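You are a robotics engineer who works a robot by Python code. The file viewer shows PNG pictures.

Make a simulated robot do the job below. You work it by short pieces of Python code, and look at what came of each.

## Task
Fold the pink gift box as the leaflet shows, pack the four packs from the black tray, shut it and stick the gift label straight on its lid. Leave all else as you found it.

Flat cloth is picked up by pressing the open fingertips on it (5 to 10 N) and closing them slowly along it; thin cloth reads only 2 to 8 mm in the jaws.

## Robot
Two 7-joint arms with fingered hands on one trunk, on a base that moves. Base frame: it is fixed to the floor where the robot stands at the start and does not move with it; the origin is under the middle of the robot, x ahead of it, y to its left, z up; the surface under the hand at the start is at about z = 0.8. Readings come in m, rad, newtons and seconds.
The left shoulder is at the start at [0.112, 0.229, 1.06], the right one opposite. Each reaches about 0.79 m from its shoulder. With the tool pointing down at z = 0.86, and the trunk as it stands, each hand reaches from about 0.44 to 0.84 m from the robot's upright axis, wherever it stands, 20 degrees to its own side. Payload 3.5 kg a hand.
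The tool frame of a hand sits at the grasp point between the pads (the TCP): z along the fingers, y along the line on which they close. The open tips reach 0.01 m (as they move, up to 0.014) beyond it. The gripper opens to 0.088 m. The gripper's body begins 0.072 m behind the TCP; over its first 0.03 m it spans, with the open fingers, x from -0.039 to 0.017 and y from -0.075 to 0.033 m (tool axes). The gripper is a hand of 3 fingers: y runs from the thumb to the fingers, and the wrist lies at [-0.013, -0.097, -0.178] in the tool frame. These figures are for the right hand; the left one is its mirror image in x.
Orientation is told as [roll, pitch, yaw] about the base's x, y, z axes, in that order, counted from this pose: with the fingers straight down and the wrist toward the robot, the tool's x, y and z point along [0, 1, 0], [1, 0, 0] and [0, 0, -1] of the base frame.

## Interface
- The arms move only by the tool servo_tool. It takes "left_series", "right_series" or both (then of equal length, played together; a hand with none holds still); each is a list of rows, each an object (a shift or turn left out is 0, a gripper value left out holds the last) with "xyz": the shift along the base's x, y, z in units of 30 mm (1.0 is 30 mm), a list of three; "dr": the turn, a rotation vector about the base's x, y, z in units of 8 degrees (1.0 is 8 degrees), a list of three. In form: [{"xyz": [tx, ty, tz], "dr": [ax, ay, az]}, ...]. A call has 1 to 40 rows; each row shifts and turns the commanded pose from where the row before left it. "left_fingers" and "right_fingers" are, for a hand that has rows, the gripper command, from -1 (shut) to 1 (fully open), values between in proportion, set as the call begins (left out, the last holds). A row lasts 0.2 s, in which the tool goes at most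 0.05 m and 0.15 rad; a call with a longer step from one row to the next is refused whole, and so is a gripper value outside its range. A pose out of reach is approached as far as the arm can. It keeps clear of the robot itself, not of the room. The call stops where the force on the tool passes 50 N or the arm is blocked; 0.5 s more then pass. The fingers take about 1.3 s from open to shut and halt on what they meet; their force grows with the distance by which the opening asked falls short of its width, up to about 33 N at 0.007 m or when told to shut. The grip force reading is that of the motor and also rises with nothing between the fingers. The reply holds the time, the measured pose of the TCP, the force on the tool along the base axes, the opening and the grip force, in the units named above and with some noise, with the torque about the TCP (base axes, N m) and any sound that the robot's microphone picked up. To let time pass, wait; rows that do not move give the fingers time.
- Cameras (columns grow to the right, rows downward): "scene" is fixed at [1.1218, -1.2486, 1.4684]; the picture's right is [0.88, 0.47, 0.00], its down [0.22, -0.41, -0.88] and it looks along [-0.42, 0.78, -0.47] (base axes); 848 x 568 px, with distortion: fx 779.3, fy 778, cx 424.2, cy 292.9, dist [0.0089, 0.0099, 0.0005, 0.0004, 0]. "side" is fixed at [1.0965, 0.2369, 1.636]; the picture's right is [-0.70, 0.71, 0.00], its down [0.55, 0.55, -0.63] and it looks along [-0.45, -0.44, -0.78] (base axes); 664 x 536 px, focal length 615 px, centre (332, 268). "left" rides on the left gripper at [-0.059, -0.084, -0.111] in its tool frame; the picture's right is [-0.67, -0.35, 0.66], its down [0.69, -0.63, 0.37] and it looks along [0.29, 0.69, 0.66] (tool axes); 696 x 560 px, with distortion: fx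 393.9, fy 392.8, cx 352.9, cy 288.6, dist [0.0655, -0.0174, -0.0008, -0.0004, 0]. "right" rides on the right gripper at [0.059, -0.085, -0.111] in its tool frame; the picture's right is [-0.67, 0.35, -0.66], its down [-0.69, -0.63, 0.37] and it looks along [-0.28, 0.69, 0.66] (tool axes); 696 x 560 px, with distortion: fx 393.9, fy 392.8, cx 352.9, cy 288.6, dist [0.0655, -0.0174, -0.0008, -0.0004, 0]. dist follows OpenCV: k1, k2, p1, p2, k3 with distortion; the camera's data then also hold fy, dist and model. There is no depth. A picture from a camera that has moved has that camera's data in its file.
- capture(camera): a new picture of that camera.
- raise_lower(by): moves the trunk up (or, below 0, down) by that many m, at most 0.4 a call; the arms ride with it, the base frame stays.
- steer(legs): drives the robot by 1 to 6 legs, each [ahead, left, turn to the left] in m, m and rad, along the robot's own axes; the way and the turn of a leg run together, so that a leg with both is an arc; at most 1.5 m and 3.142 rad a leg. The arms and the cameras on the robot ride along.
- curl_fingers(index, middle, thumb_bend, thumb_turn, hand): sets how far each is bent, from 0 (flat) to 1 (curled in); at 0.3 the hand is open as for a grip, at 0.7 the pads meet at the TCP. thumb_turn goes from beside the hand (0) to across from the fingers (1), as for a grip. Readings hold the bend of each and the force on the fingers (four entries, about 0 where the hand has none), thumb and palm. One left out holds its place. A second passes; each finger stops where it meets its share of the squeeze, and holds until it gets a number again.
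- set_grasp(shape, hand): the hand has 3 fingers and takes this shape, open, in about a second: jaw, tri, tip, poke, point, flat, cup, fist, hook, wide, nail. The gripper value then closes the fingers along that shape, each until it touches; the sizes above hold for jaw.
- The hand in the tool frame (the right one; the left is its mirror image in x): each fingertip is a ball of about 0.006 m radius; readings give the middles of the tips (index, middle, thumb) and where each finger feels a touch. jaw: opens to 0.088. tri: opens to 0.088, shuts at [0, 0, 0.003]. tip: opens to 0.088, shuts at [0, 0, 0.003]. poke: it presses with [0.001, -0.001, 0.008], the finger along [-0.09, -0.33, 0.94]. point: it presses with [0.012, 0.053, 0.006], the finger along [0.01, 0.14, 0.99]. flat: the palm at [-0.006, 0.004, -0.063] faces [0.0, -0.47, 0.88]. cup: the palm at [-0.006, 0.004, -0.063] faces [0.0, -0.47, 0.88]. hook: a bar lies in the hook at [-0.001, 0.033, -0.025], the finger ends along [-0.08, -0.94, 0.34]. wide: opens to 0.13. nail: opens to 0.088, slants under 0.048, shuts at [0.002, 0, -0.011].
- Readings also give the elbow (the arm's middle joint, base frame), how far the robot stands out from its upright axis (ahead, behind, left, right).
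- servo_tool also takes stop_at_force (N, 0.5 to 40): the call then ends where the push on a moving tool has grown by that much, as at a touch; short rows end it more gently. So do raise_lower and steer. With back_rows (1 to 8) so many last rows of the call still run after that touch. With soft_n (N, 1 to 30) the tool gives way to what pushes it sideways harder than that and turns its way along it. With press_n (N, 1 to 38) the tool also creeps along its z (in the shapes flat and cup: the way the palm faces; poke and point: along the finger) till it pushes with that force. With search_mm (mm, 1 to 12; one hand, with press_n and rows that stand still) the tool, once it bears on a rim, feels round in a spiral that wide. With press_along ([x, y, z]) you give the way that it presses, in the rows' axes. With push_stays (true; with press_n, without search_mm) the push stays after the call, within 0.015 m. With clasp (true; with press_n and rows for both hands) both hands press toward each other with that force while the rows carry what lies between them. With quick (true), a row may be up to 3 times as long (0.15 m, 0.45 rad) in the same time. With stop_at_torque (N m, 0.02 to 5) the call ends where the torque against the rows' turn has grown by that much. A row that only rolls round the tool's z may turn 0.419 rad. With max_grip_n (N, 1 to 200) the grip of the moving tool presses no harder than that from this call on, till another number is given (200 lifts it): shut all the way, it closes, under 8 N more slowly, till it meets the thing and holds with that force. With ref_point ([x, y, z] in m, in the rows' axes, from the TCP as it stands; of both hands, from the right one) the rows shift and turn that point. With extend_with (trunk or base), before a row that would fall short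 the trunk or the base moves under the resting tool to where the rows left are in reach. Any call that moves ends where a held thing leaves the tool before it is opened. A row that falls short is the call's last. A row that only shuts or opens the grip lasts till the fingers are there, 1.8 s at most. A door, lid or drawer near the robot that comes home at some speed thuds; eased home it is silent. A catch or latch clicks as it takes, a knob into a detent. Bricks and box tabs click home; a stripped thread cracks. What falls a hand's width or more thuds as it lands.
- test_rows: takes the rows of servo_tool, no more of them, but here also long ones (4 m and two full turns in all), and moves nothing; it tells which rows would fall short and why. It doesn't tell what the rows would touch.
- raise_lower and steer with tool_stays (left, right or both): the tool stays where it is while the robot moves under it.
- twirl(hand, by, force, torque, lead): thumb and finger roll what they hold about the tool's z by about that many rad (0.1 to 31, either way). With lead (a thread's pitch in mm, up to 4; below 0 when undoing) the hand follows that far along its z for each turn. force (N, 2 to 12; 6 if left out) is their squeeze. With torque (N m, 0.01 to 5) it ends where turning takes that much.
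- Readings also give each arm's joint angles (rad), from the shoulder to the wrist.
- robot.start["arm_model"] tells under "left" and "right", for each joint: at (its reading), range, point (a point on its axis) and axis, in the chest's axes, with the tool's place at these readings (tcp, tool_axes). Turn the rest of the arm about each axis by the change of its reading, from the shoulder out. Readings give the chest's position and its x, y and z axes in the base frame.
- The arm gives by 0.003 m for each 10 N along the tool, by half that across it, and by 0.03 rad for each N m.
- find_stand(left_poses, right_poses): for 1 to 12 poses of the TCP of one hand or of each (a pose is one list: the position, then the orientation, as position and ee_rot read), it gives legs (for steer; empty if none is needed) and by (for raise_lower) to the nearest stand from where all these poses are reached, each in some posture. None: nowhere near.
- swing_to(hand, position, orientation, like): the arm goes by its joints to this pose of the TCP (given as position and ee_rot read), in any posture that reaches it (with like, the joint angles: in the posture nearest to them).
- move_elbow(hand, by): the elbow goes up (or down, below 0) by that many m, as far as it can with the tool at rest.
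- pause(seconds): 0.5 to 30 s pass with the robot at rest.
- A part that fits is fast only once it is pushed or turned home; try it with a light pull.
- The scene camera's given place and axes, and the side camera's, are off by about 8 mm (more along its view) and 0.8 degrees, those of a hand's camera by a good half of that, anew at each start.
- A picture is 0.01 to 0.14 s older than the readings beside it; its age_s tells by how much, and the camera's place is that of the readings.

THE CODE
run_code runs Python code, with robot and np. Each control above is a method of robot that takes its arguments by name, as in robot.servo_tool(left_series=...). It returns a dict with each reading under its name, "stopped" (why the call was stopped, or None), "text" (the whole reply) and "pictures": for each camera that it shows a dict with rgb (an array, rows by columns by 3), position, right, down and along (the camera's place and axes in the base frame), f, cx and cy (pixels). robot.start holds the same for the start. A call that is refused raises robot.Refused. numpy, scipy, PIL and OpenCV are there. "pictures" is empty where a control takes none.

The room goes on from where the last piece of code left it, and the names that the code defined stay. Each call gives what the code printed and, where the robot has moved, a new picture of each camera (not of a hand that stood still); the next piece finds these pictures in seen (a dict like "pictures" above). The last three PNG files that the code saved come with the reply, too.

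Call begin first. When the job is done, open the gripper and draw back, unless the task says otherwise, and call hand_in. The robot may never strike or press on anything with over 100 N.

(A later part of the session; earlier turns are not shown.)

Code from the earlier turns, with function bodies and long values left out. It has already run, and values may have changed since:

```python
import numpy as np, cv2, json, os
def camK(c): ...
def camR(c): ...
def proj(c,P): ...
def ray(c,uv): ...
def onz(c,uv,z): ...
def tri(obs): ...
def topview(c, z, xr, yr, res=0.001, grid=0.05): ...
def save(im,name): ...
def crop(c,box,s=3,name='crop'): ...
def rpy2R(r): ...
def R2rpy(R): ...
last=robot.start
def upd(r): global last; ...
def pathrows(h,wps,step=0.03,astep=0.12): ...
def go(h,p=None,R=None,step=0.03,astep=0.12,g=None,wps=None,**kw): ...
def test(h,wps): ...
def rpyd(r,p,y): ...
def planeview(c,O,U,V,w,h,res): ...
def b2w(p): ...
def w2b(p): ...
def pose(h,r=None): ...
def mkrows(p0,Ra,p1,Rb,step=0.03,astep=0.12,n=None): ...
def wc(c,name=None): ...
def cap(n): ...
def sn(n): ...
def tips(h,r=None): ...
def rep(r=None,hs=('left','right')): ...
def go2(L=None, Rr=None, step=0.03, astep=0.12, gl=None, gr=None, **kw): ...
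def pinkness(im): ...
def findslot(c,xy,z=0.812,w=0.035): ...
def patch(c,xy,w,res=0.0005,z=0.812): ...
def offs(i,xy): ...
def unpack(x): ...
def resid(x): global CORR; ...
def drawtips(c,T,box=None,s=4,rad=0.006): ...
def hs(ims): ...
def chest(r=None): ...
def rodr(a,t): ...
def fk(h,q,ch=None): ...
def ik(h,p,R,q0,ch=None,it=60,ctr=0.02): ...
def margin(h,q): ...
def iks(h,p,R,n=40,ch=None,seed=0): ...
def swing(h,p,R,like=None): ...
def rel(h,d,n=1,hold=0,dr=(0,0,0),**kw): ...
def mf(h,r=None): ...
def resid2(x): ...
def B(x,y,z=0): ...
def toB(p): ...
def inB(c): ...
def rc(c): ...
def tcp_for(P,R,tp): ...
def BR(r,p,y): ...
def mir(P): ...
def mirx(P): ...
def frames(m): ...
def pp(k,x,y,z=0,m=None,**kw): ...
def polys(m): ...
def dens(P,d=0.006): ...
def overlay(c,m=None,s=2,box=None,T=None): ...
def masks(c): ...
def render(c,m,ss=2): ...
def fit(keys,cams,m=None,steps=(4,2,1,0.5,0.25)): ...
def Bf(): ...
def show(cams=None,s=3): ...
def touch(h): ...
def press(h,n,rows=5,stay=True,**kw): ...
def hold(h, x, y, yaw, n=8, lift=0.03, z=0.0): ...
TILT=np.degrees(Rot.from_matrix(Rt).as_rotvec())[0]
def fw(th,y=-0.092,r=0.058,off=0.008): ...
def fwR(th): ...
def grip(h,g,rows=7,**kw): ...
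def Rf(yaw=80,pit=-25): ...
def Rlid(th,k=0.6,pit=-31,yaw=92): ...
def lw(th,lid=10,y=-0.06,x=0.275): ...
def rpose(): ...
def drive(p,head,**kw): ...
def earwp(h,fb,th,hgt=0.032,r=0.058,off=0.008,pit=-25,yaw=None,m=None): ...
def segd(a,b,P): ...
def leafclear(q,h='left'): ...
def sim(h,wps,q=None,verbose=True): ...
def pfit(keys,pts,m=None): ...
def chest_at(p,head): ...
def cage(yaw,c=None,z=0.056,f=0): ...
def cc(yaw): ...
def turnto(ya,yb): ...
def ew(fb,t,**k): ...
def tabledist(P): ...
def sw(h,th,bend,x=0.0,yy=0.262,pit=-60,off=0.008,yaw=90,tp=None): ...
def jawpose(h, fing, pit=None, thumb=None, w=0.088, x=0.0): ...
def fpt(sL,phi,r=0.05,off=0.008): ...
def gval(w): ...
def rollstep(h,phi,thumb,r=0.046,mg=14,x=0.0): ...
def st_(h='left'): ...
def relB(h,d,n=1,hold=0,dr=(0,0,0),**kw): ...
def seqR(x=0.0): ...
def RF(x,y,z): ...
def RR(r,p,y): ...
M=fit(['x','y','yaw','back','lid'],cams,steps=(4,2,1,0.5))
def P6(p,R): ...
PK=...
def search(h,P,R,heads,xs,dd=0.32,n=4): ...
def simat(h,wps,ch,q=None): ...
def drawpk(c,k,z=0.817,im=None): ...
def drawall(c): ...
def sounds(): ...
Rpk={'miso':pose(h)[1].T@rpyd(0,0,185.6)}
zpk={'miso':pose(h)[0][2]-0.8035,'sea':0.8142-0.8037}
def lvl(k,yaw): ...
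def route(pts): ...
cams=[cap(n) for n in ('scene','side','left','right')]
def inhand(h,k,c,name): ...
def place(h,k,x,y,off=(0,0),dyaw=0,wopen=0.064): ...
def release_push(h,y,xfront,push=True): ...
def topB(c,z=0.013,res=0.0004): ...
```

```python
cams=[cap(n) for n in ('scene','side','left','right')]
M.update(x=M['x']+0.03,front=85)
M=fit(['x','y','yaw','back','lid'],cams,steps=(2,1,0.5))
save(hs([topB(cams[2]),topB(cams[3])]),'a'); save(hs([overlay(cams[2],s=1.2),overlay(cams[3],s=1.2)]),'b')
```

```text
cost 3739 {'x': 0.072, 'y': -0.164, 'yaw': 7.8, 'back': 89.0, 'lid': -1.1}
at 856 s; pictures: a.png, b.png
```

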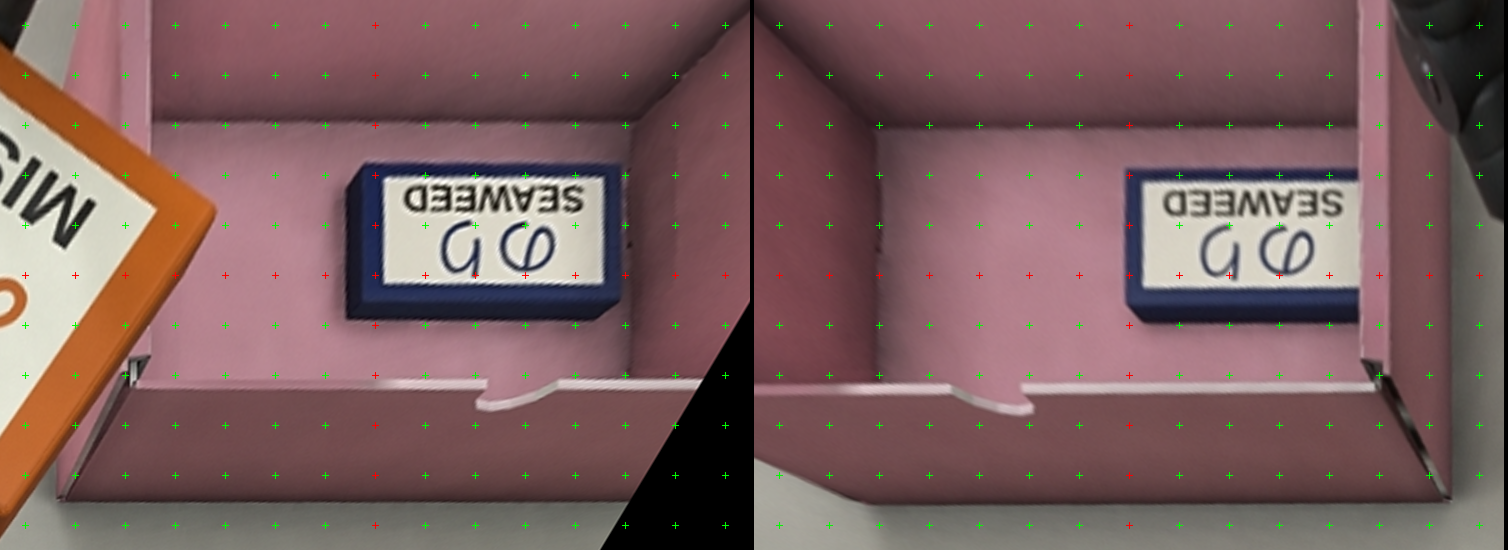

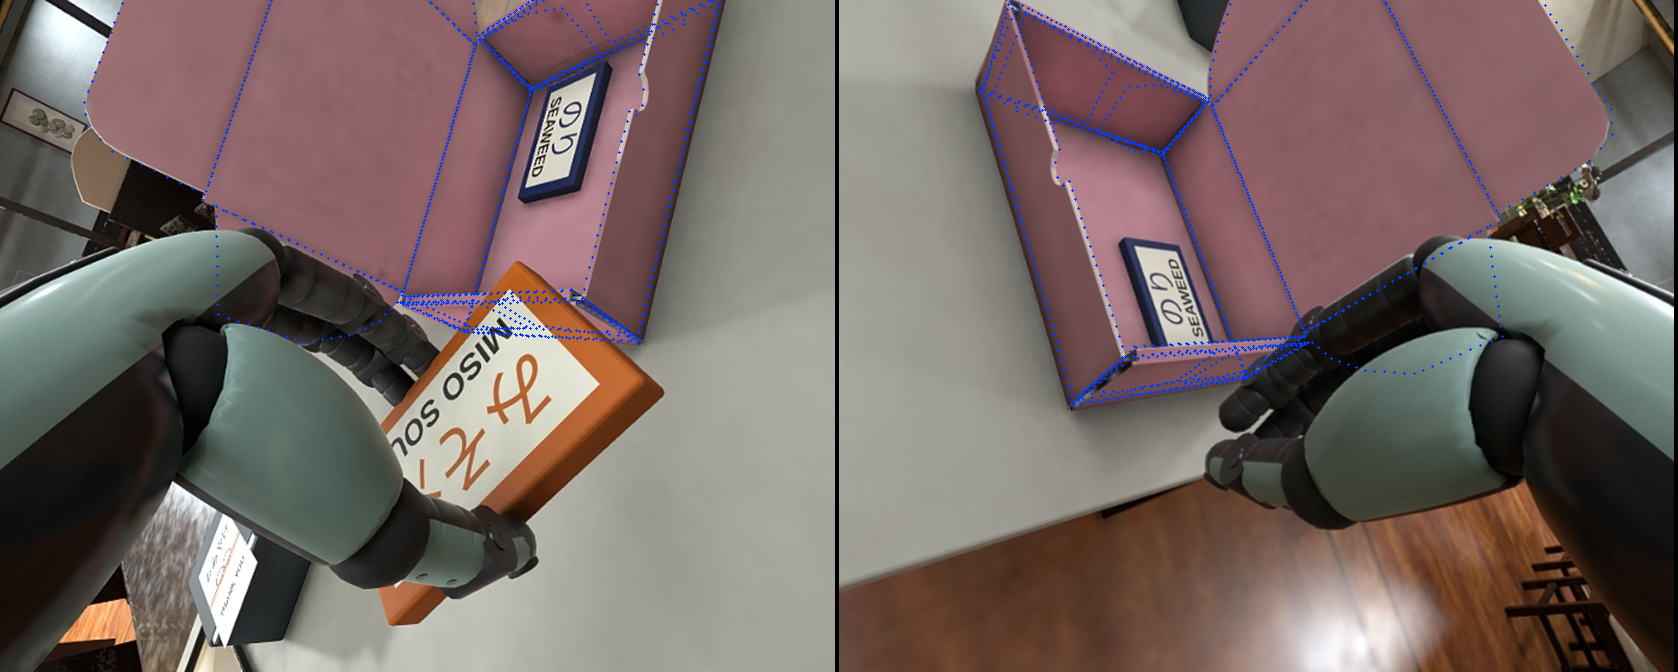

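```python
def pushback(h,y,xfront,xend=0.009):
    R=BR(0,3,0); s=1 if h=='right' else -1; Z=0.0152
    go(h,B(0.0,y+s*0.002,max(0.042,toB(pose(h)[0])[2])),R,g=-0.95,max_grip_n=6); grip(h,-0.95,rows=3)
    go(h,wps=[(B(xfront-0.019,y+s*0.002,0.04),R),(B(xfront-0.019,y+s*0.002,Z+0.005),R)],step=0.015)
    go(h,B(xfront-0.019,y+s*0.002,Z),R); print('before push',toB(pose(h)[0]).round(4),mf(h).round(1),last[h+'_finger forces'])
    if max(last[h+'_finger forces'])>0.6:
        rel(h,(0,0,0.0015),1); Z+=0.0015; print('raised',last[h+'_finger forces'])
    go(h,B(xend,y+s*0.002,Z),R,step=0.004); print('pushed',toB(pose(h)[0]).round(4),mf(h).round(1),last[h+'_finger forces'])
    go(h,wps=[(B(xend-0.006,y,Z+0.002),R),(B(-0.01,y,0.06),R),(B(-0.03,y,0.13),R)])
R=place('left','miso',0.018,0.053,(-0.001,-0.0025),-0.7)
release_push('left',0.053,-0.009,push=False)
pushback('left',0.053,-0.009)
go('left',B(-0.07,0.17,0.19),BR(0,-5,-40))
save(hs([topB(cap('left')),topB(cap('right'))]),'a')
```

```text
above [0.0214 0.0527 0.0813] None
[0.0197 0.0565 0.0206] [ 1.  -0.5 -0.2] None
down [0.0181 0.0542 0.0094] 0.010099999999999998 [-0.   0.2 -1. ] stopped in row 8 (left hand): the force on the tool changed by as much as was asked; the commanded pose now lies on the row's line, as far along as the tool got
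open 0.0615 [0.0, 0.1, 0.0, 0.0, 0.1, 0.0]
up [ 0.1 -0.8  0.2] [0.0, 0.0, 0.1, 0.0, 0.1, 0.0]
before push [-0.0288  0.0527  0.0164] [ 0.3 -0.2 -0.5] [0.0, 0.0, 0.0, 0.0, 0.1, 0.1]
pushed [0.008  0.0505 0.0161] [-1.4 -0.6  3.1] [0.0, 3.3, 0.0, 0.0, 0.0, 0.0]
at 876 s; pictures: scene, left, side, a.png
```

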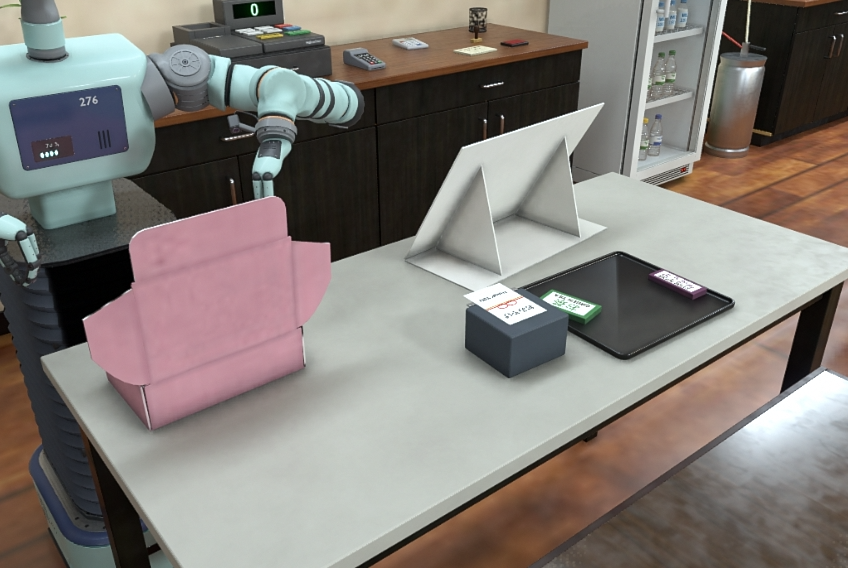

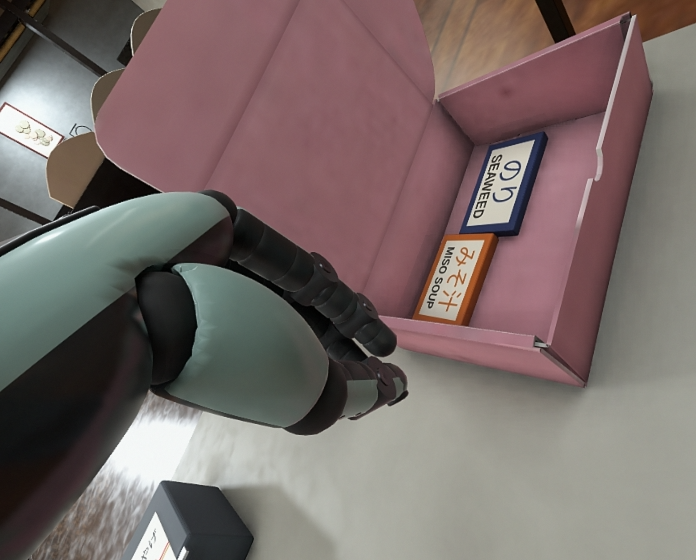

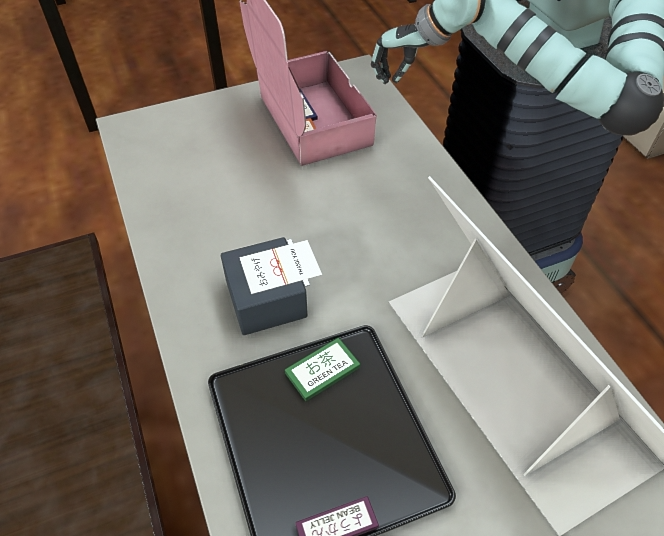

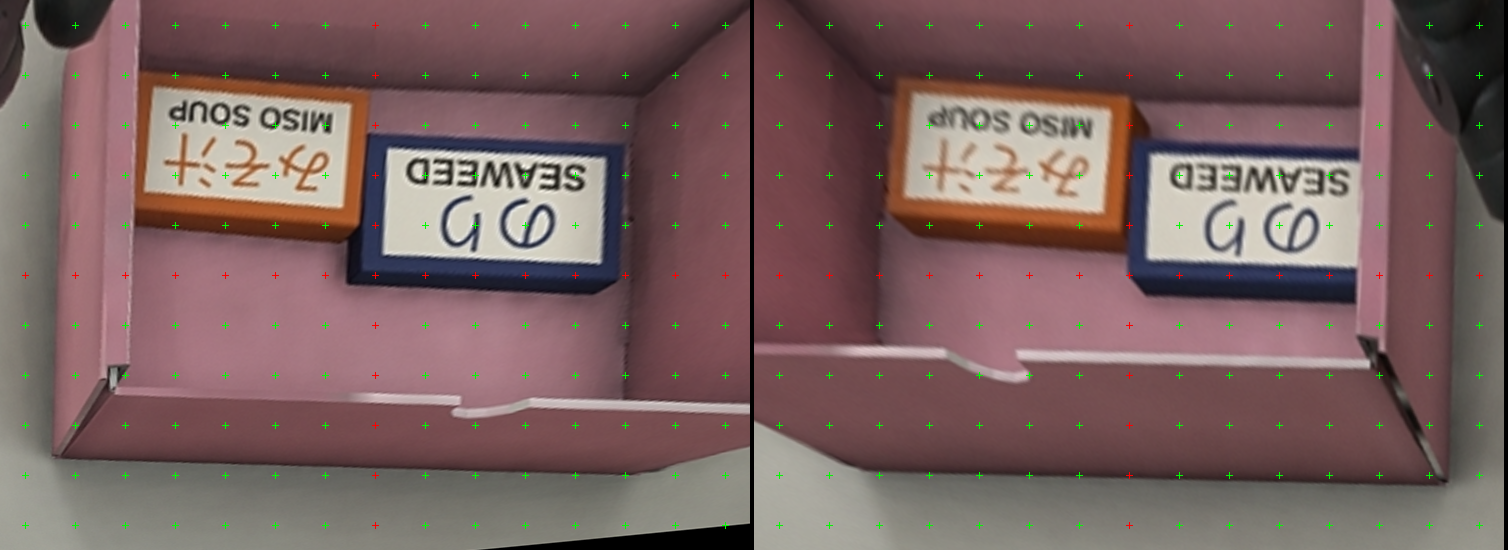

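```python
cams=[cap(n) for n in ('scene','side','left','right')]
M.update(x=M['x']+0.012)
M=fit(['x','y','yaw'],cams,steps=(2,1,0.5))
h='right'; R=BR(0,0,100)
def sidepush(y,x0,x1):
    go(h,wps=[(B(x0,y,max(0.045,toB(pose(h)[0])[2])),R),(B(x0,y,0.022),R)],g=gval(0.032))
    rel(h,(0,0,-0.014),7,stop_at_force=1.8); z=toB(pose(h)[0])[2]+0.0025; print('floor at',z-0.0025,last['stopped'] is not None)
    go(h,B(x0,y,z),R); go(h,B(x1,y,z),R,step=0.004); print(toB(tips(h)).round(4).tolist(),mf(h).round(1),last[h+'_finger forces'])
    go(h,wps=[(B(x1-0.008,y,z+0.002),R),(B(x1-0.012,y,0.045),R)])
go(h,B(-0.04,-0.1,0.15),BR(0,0,85)); 
sidepush(-0.048,-0.030,0.009)
sidepush(0.048,-0.012,0.009)
go(h,wps=[(B(-0.01,0.03,0.12),R),(B(-0.07,-0.17,0.19),BR(0,-5,40))])
save(hs([topB(cap('left')),topB(cap('right'))]),'a')
```

```text
cost 5345 {'x': 0.082, 'y': -0.1635, 'yaw': 6.2}
floor at 0.010399999999999965 False
[[0.0016, -0.0289, 0.0083], [0.0147, -0.026, 0.0091], [0.0126, -0.0725, 0.0092]] [-1.   0.5 -0.1] [0.1, 0.1, 0.0, 0.0, 0.1, 0.0]
floor at 0.008599999999999941 True
[[-0.0047, 0.0693, 0.0078], [0.0096, 0.0721, 0.0079], [0.0075, 0.0256, 0.0079]] [-0.2 -0.1 -0.1] [0.1, 0.0, 0.1, 0.1, 0.1, 0.0]
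at 896 s; pictures: scene, right, side, a.png
```

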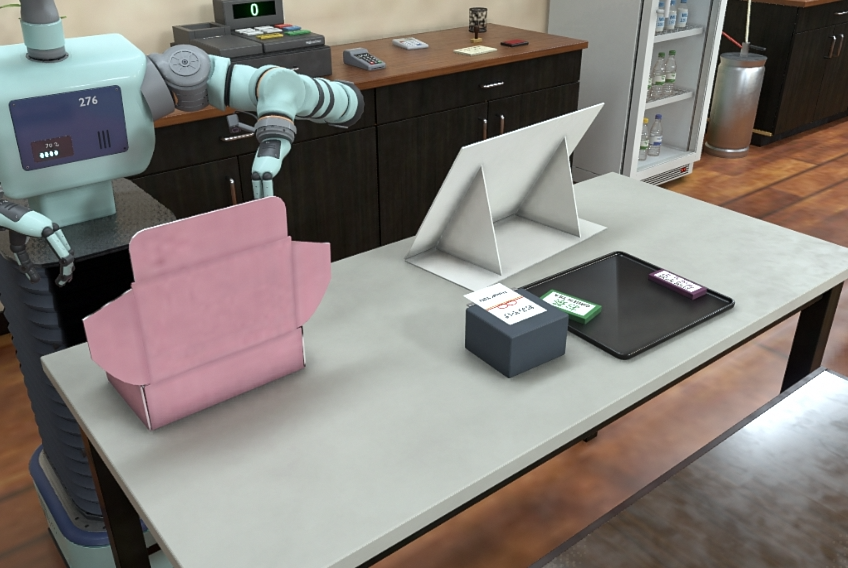

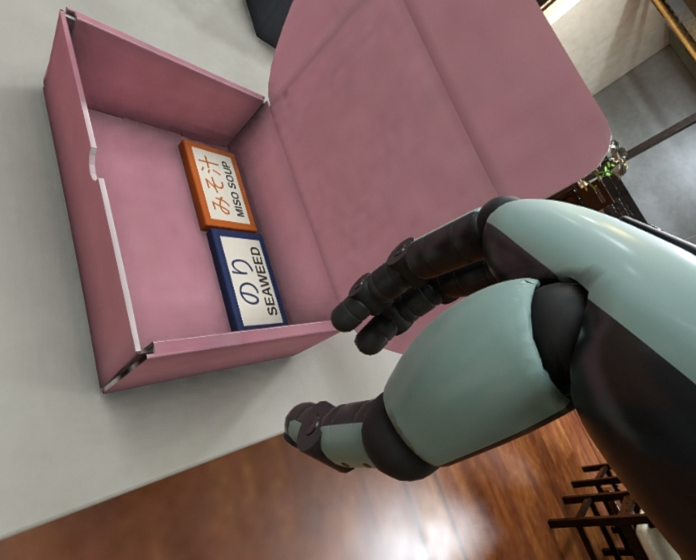

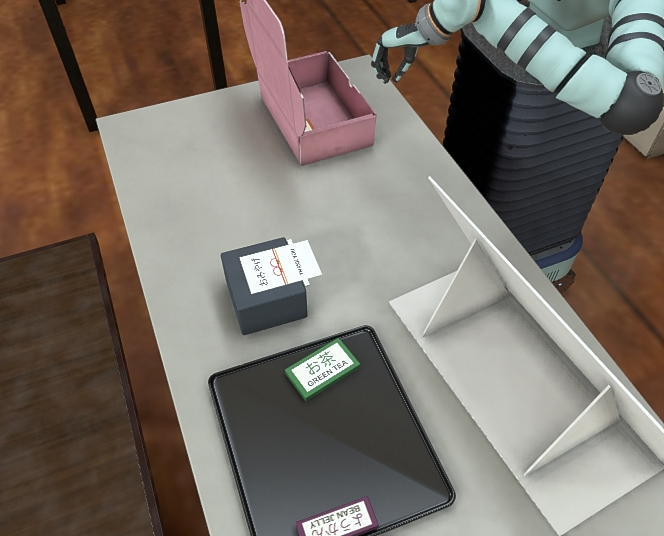

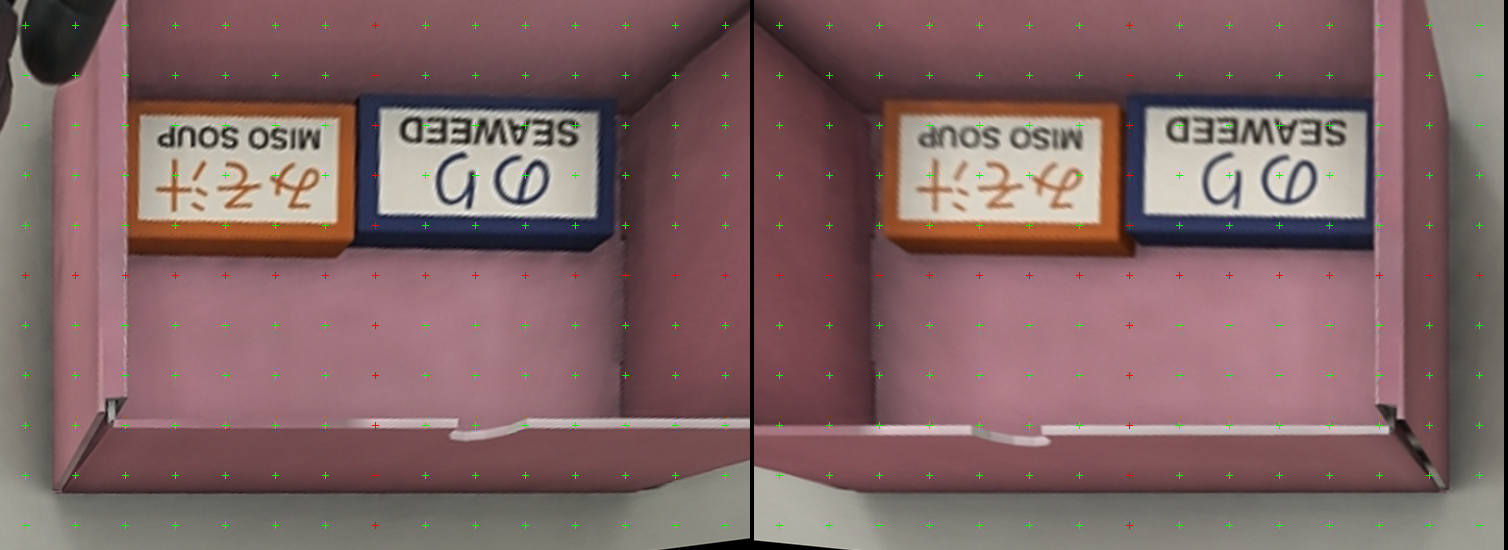

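```python
go2([(RF(0.45,0.2,0.98),RR(0,-5,-35))],[(RF(0.45,-0.2,0.98),RR(0,-5,35))],gl=1,gr=1)
ok=route([(-0.69,-0.22,6),(-0.76,0.5,6),(-0.84,1.25,6),(-0.62,1.6,-10),(-0.25,1.66,-70),(0.29,1.62,-48)])
if ok:
    go2([(RF(0.47,0.25,1.05),RR(0,-5,-30))],[(RF(0.47,-0.28,1.04),RR(0,-5,0))])
    upd(robot.raise_lower(by=-0.10)); print(chest()[0])
    h='right'; c=PK['jelly']['c']; Rg=rpyd(0,0,-87.3)@rodr((1,0,0),np.radians(TILT))
    simat(h,[(np.array([0.33,0.75,0.9]),rpyd(0,0,-70)),(np.r_[c,0.85],Rg),(np.r_[c+[0,-0.04],0.815],Rg)],chest_at(np.array([0.29,1.43]),-55))
rep()
```

```text
robot (array([-0.6896, -0.2206]), np.float64(5.409800856227822)) None
robot (array([-0.7718,  0.5002]), np.float64(6.842195344054883)) None
robot (array([-0.8378,  1.245 ]), np.float64(5.409800856227822)) None
robot (array([-0.6159,  1.5903]), np.float64(-9.77358071473899)) None
robot (array([-0.2412,  1.6594]), np.float64(-69.87685342396236)) None
robot (array([0.3022, 1.6174]), np.float64(-48.04716142947798)) None
[0.348  1.5685 1.0132]
[ 1.15  1.53 -0.57  1.92  1.64 -1.64  1.48] e0.000 d0.383 elb [0.02 0.93 1.03] wr [0.29 0.84 1.08] leaf 0.124 zmin 1.03
[ 1.11  1.41 -0.62  1.56  1.42 -1.56  1.47] e0.000 d0.458 elb [0.04 0.92 0.99] wr [0.26 0.75 1.03] leaf 0.117 zmin 0.99
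[ 1.13  1.29 -0.64  1.34  1.31 -1.43  1.31] e0.000 d0.496 elb [0.06 0.91 0.97] wr [0.26 0.71 0.99] leaf 0.118 zmin 0.97
t 922.1 stopped None
left [0.8007 1.4346 0.9496] [  0.1  -5.  -78. ] F [ 0.7 -0.6  0.1] w 0.0881 g 0.0 ff [0.0, 0.0, 0.0, 0.1, 0.0, 0.0] elb [0.81 1.83 1.09]
right [0.4092 1.0822 0.9408] [ -0.1  -4.9 -47.9] F [-0.4  0.5  0.7] w 0.08 g 0.1 ff [0.0, 0.0, 0.0, 0.1, 0.0, 0.0] elb [0.04 1.14 1.1 ]
  > stops so far: 1
at 922 s; pictures: scene, right, left, side
```

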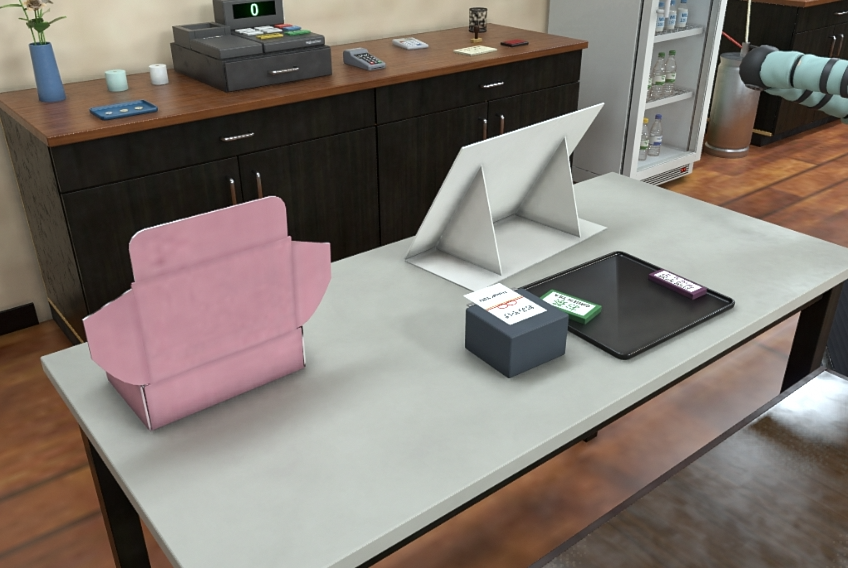

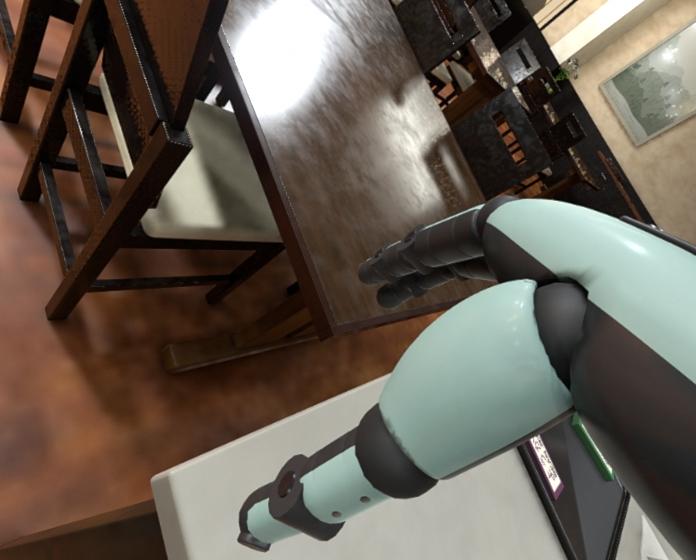

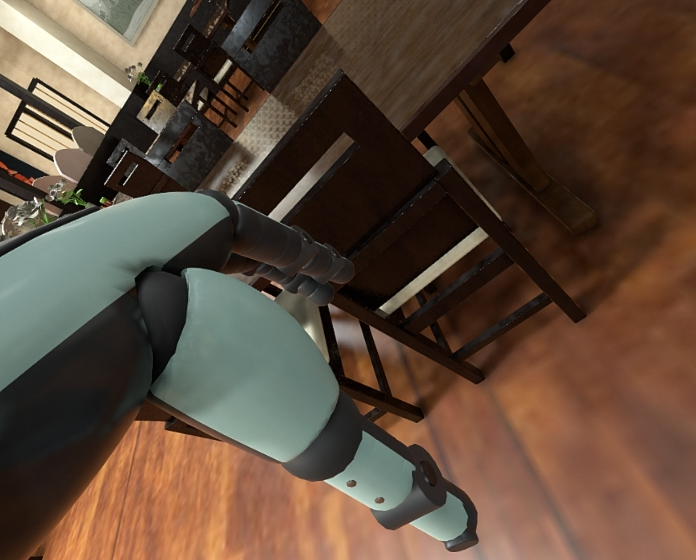

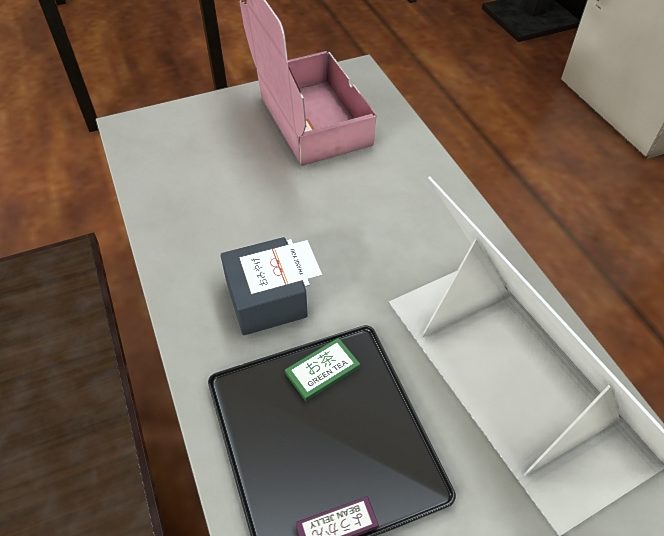

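```python
drive((0.29,1.43),-52)
go(h,wps=[(np.array([0.33,0.75,0.9]),rpyd(0,0,-70)),(np.r_[c+[0,-0.005],0.855],Rg)],g=gval(0.07)); rep(hs=(h,)); print(leafclear(np.array(last['right_joint angles']),h))
cr=cap('right')
save(hs([topview(cr,0.817,(0.21,0.37),(0.60,0.72),0.0002,0.02),topview(cr,0.810,(0.21,0.37),(0.60,0.72),0.0002,0.02)]),'a')
```

```text
robot (array([0.2939, 1.4297]), np.float64(-51.885978656854505)) None
t 929.0 stopped None
right [0.2815 0.642  0.8539] [ -0.1  -1.2 -87.4] F [-0.1  0.   0.5] w 0.0672 g 0.0 ff [0.0, 0.0, 0.0, 0.1, 0.0, 0.0] elb [0.04 0.92 1.01]
  > right joints allow a turn about the tool's z of: [1.222, -1.92]
  > stops so far: 1
0.11115957926015871
at 929 s; pictures: scene, right, left, side, a.png
```

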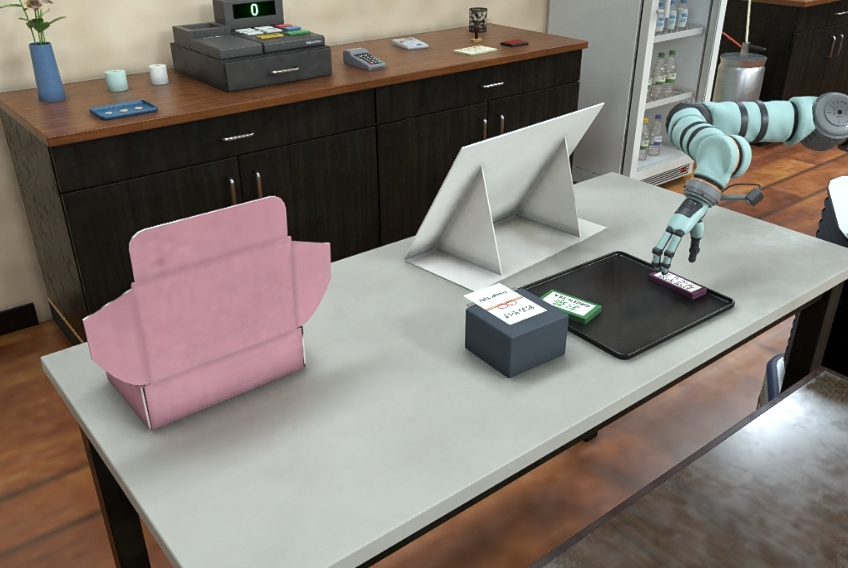

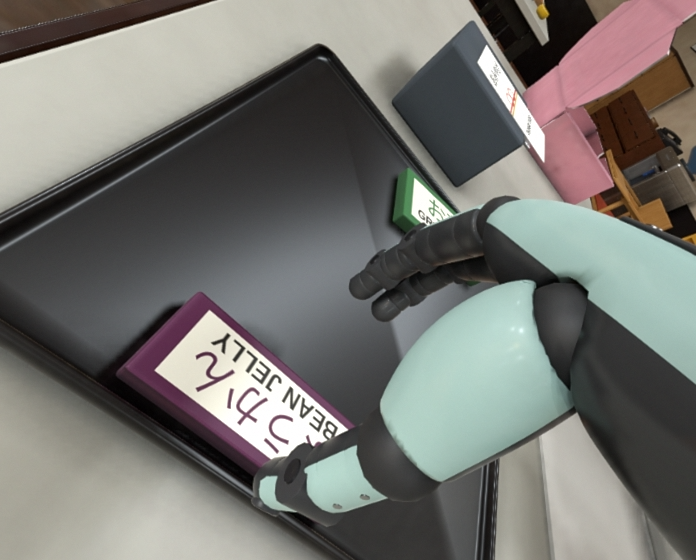

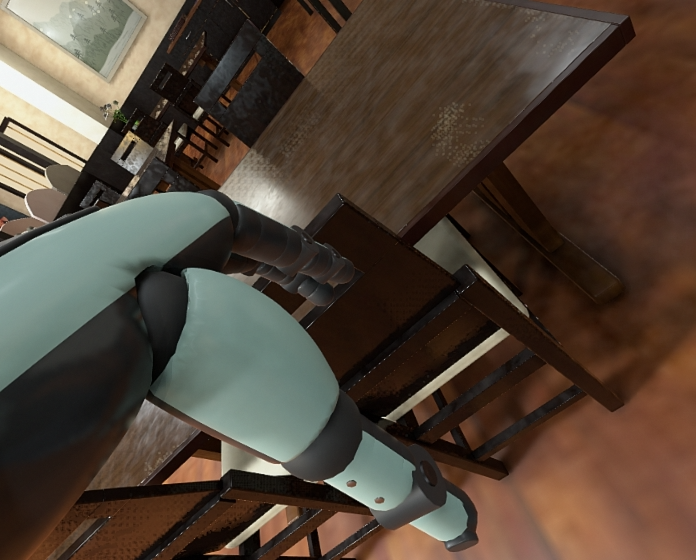

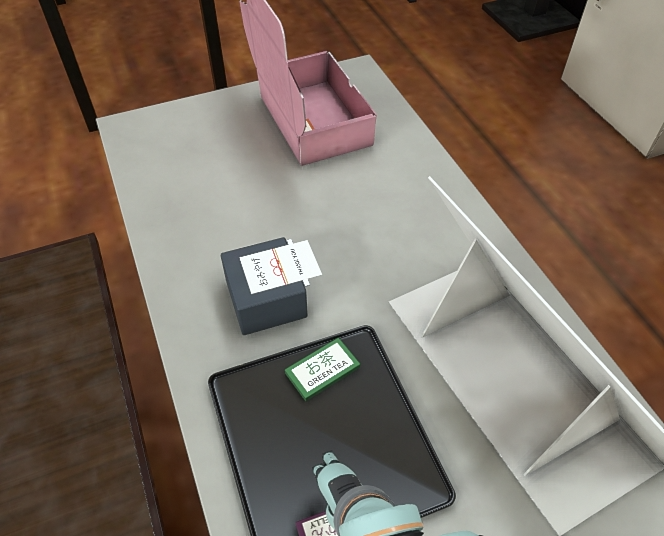

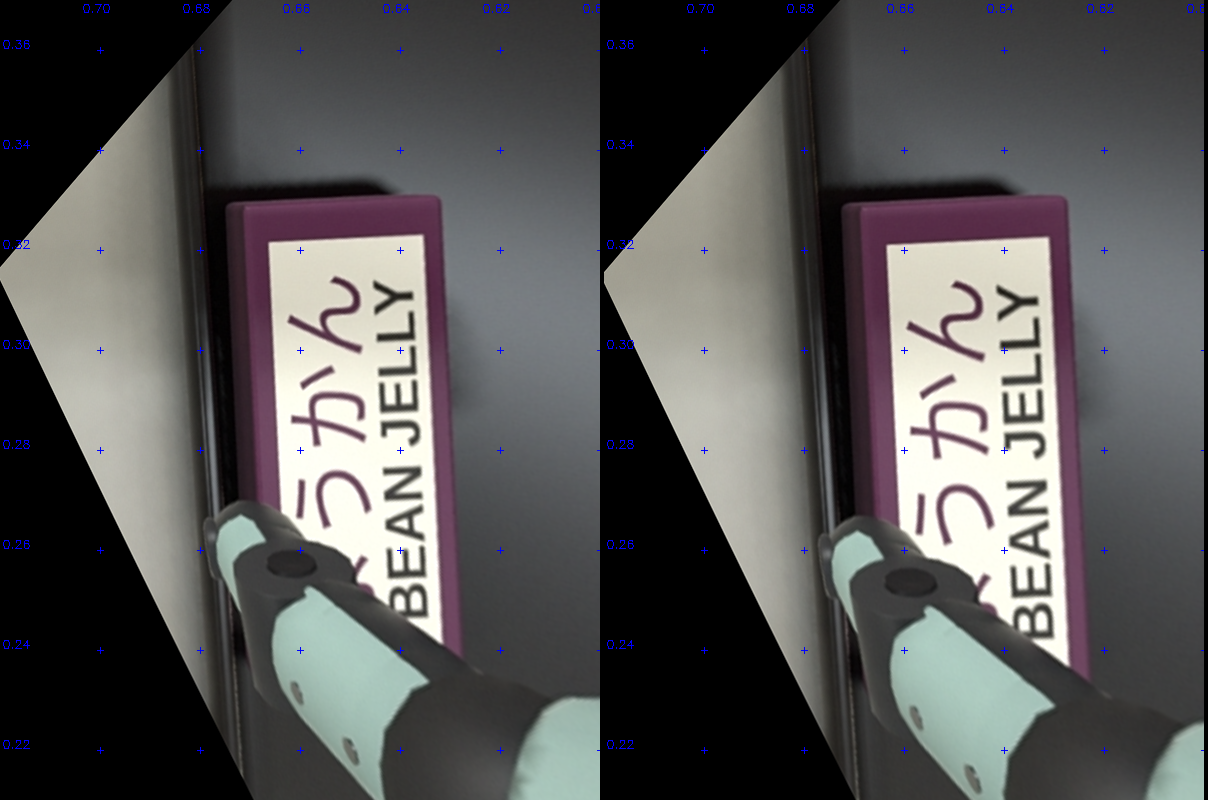

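```python
PK['jelly'].update(c=np.array([0.2815,0.6495]),W=0.039); c=PK['jelly']['c']
T=tips(h); p,R=pose(h); print(T.round(4))
P=np.r_[p[:2]+np.array([c[0],0.6785])-T[2][:2],0.832]; go(h,P,Rg,step=0.01)
rel(h,(0,0,-0.018),9,stop_at_force=1.8); print(last['stopped'],pose(h)[0],tips(h).round(4),last['right_finger forces'],touch(h))
rel(h,(0,0,0.0012),1)
rel(h,(0.0004,-0.009,0),3); print(last['right_finger forces'],mf(h).round(1))
rel(h,(0.0008,-0.02,-0.002),5,hold=1); print(last['right_finger forces'],mf(h).round(1),tips(h).round(4))
cr=cap('right'); save(topview(cr,0.817,(0.21,0.37),(0.57,0.70),0.0002,0.02),'a')
```

```text
[[0.2885 0.6011 0.8506]
 [0.2741 0.6004 0.8522]
 [0.2789 0.6838 0.8513]]
stopped in row 8 (right hand): the force on the tool changed by as much as was asked; the commanded pose now lies on the row's line, as far along as the tool got [0.2836 0.6361 0.8205] [[0.291  0.5952 0.8173]
 [0.2766 0.5944 0.8189]
 [0.2806 0.6778 0.8178]] [0.0, 0.0, 0.0, 0.0, 1.3, 0.0] [None, None, [0.2884, 0.815, 0.007]]
[0.0, 0.0, 0.0, 0.0, 0.3, 0.1] [-0.6  0.  -0.1]
[0.0, 0.0, 0.0, 0.1, 0.2, 0.1] [ 0.5  0.7 -0.4] [[0.2934 0.5681 0.8158]
 [0.279  0.5672 0.8173]
 [0.2831 0.6511 0.8147]]
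at 935 s; pictures: scene, right, side, a.png
```

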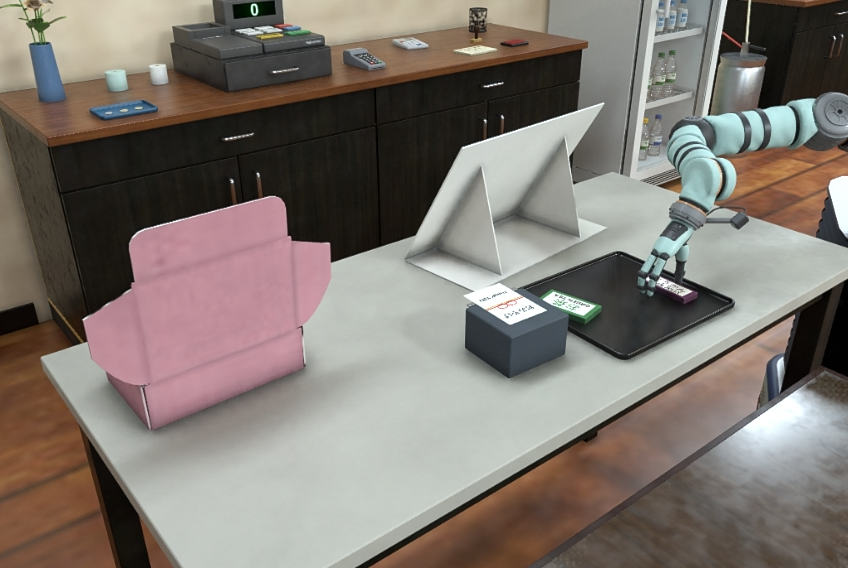

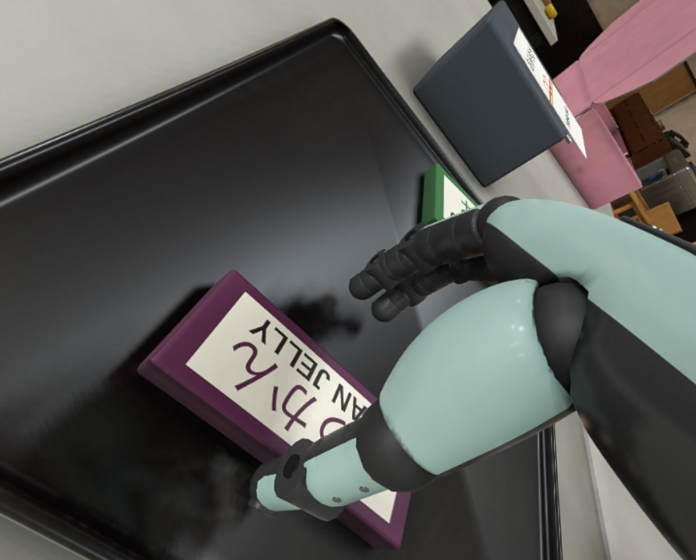

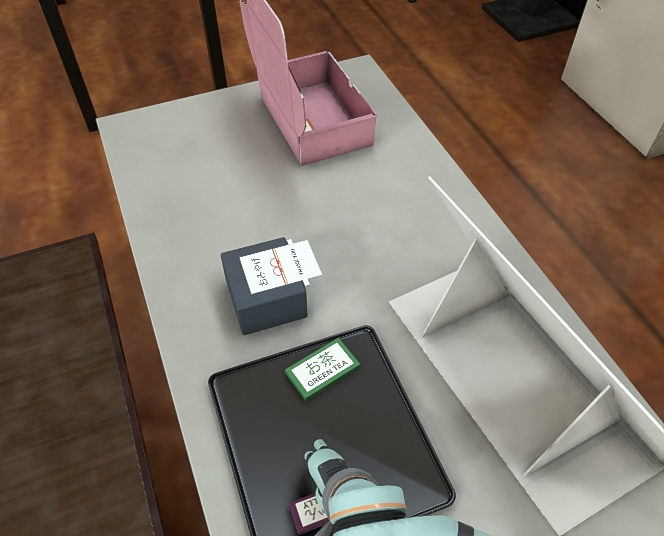

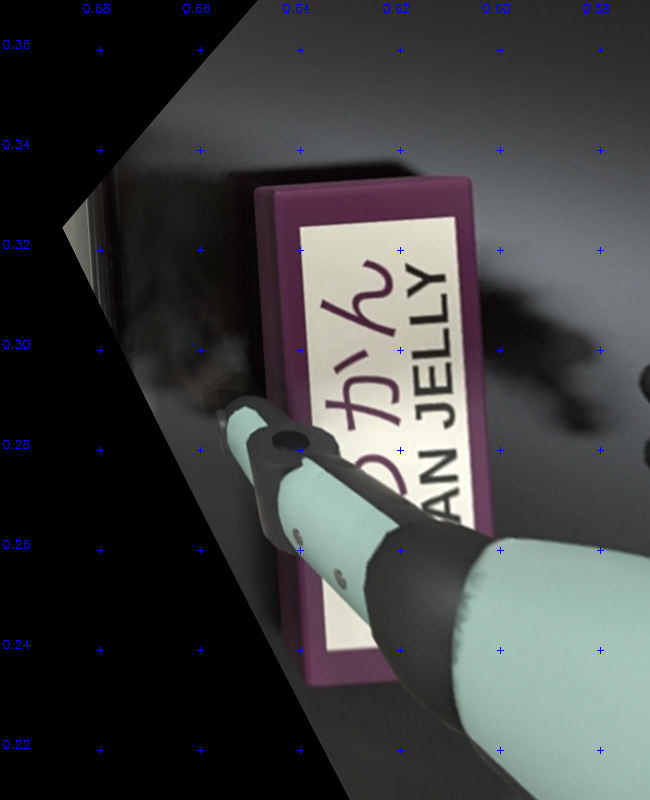

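```python
c=np.array([0.284,0.6222]); Rg=rpyd(0,0,-86.4)@rodr((1,0,0),np.radians(TILT))
go(h,np.r_[c,0.820],Rg,step=0.005,g=gval(0.06))
rel(h,(0,0,-0.012),6,stop_at_force=1.8); print(last['stopped'],pose(h)[0],tips(h).round(4),last['right_finger forces'])
rel(h,(0,0,0.0015),1)
grip(h,-1,rows=7,max_grip_n=16); print(last['right_gripper_width'],last['right_finger forces'],mf(h).round(1),tips(h).round(4))
Rpk['jelly']=pose(h)[1].T@rpyd(0,0,-86.4); zpk['jelly']=pose(h)[0][2]-0.8037
rel(h,(0,0,0.04),5,hold=3); print(last['stopped'],last['right_gripper_width'],last['right_finger forces'],mf(h).round(2),sounds())
save(inhand(h,'jelly',cap('right'),''),'a')
```

```text
stopped in row 6 (right hand): the force on the tool changed by as much as was asked; the commanded pose now lies on the row's line, as far along as the tool got [0.2836 0.6205 0.8132] [[0.2896 0.5857 0.811 ]
 [0.2766 0.5839 0.8109]
 [0.2814 0.6564 0.8104]] [0.0, 0.1, 0.1, 0.1, 0.0, 0.0]
0.0335 [9.6, 5.3, 0.0, 0.1, 14.9, 0.0] [0.1 0.1 0.2] [[0.2876 0.5986 0.8129]
 [0.2731 0.5952 0.8136]
 [0.2807 0.6445 0.8136]]
None 0.0332 [9.3, 5.7, 0.1, 0.0, 15.1, 0.0] [-0.26  0.05 -0.59] []
at 943 s; pictures: scene, right, side, a.png
```

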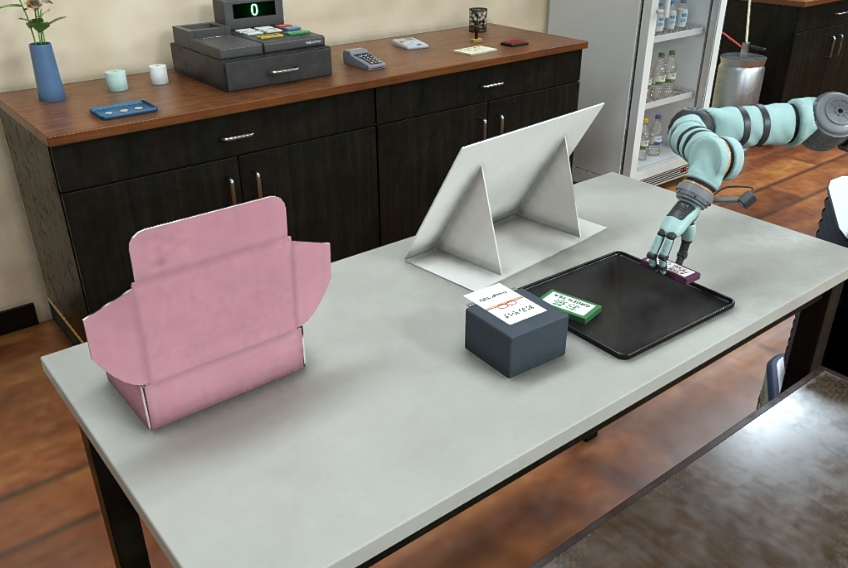

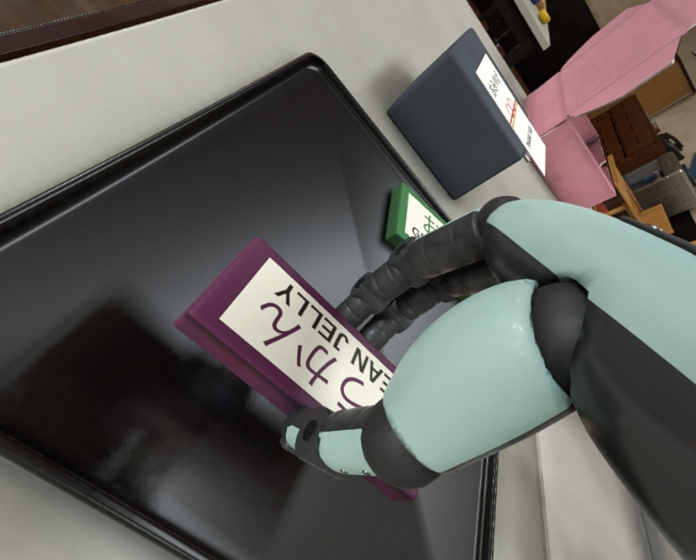

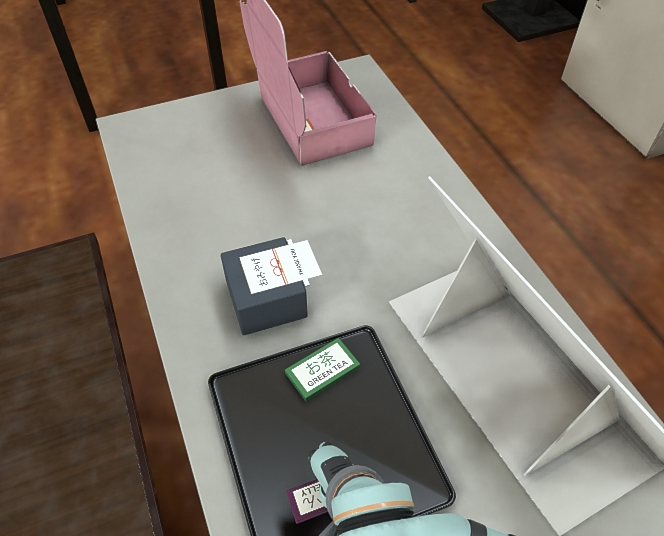

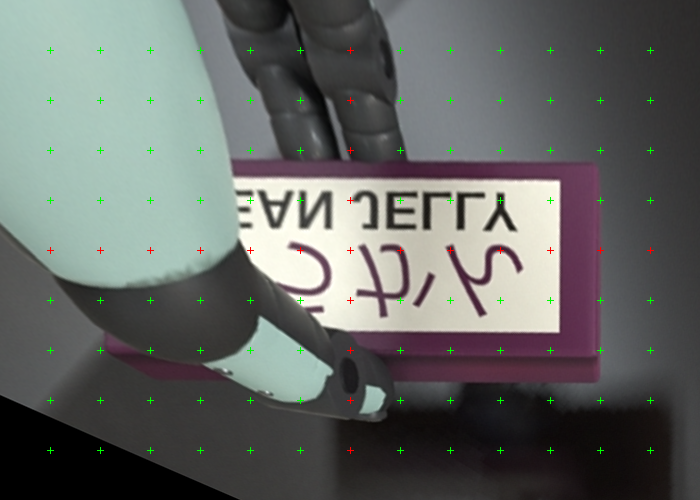

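```python
p,R=pose(h); go(h,np.r_[p[:2],0.8037+zpk['jelly']+0.006],Rg)
rel(h,(0,0,-0.009),5,stop_at_force=1.8); z1=pose(h)[0][2]; print(last['stopped'] is not None,z1)
grip(h,gval(0.046),rows=4)
rel(h,(0,0,-0.006),4,stop_at_force=1.8); print(last['stopped'] is not None,pose(h)[0],tips(h)[:,2].round(4),last['right_finger forces'])
rel(h,(0,0,0.0004),1)
grip(h,-1,rows=6,max_grip_n=16); print(last['right_gripper_width'],last['right_finger forces'],mf(h).round(1),tips(h)[:,2].round(4),last['right_touch'])
Rpk['jelly']=pose(h)[1].T@rpyd(0,0,-86.4); zpk['jelly']=pose(h)[0][2]-0.8037
rel(h,(0,0,0.04),5,hold=3); print(last['stopped'],last['right_gripper_width'],last['right_finger forces'],mf(h).round(2),sounds(),zpk)
ct=PK['tea']['c']; u=np.array([np.cos(np.radians(17.5)),np.sin(np.radians(17.5))]); v=np.array([-u[1],u[0]])
Pt=np.r_[ct+0.018*u+0.014*v,0.813]; print(Pt)
search('left',Pt,rpyd(0,-1,-72.5),(-130,-140,-150,-160),(0.0,0.05,0.1,0.15,0.2,0.25),dd=0.305,n=8)
```

```text
True 0.8163
True [0.283  0.6209 0.8146] [0.8106 0.8129 0.8108] [0.1, 0.0, 0.1, 0.1, 0.4, 0.0]
0.0325 [10.5, 6.0, 0.0, 0.0, 16.5, 0.0] [-0.   0.   0.2] [0.8123 0.8126 0.8117] [[0.0062, 0.0191, 0.0029], [-0.0091, 0.0195, 0.0037], [0.0007, -0.0213, 0.003]]
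None 0.0324 [10.5, 5.8, 0.0, 0.0, 16.3, 0.1] [ 0.02  0.03 -0.59] [] {'miso': np.float64(0.010099999999999998), 'sea': 0.010500000000000065, 'jelly': np.float64(0.01090000000000002)}
[0.2485 0.4428 0.813 ]
0.571 -150 0.15 1.375 0.0 [ 0.3   1.63 -0.15  0.7   1.62 -1.1   1.02] [0.28 0.83 1.01] 0.121
0.572 -140 0.1 1.37 0.0 [ 0.74  1.5  -0.3   0.7   1.41 -1.21  0.98] [0.27 0.83 0.99] 0.121
0.572 -150 0.2 1.38 0.0 [ 0.57  1.57 -0.27  0.7   1.48 -1.2   1.11] [0.3  0.82 1.  ] 0.121
0.574 -150 0.1 1.37 0.0 [ 0.07  1.62  0.05  0.66  1.69 -1.05  0.88] [0.25 0.83 1.01] 0.121
0.575 -140 0.05 1.365 0.0 [ 0.61  1.55 -0.27  0.65  1.54 -1.12  0.85] [0.24 0.83 1.  ] 0.121
0.576 -150 0.25 1.385 0.0 [ 0.83  1.47 -0.33  0.63  1.32 -1.29  1.15] [0.31 0.82 0.99] 0.121
0.576 -140 0.2 1.38 0.0 [ 1.07  1.33 -0.41  0.63  1.19 -1.33  1.12] [0.3  0.82 0.98] 0.121
0.577 -160 0.2 1.38 0.0 [-0.13  1.61  0.2   0.62  1.68 -1.08  0.99] [0.27 0.83 1.01] 0.121
at 952 s; pictures: scene, side
```

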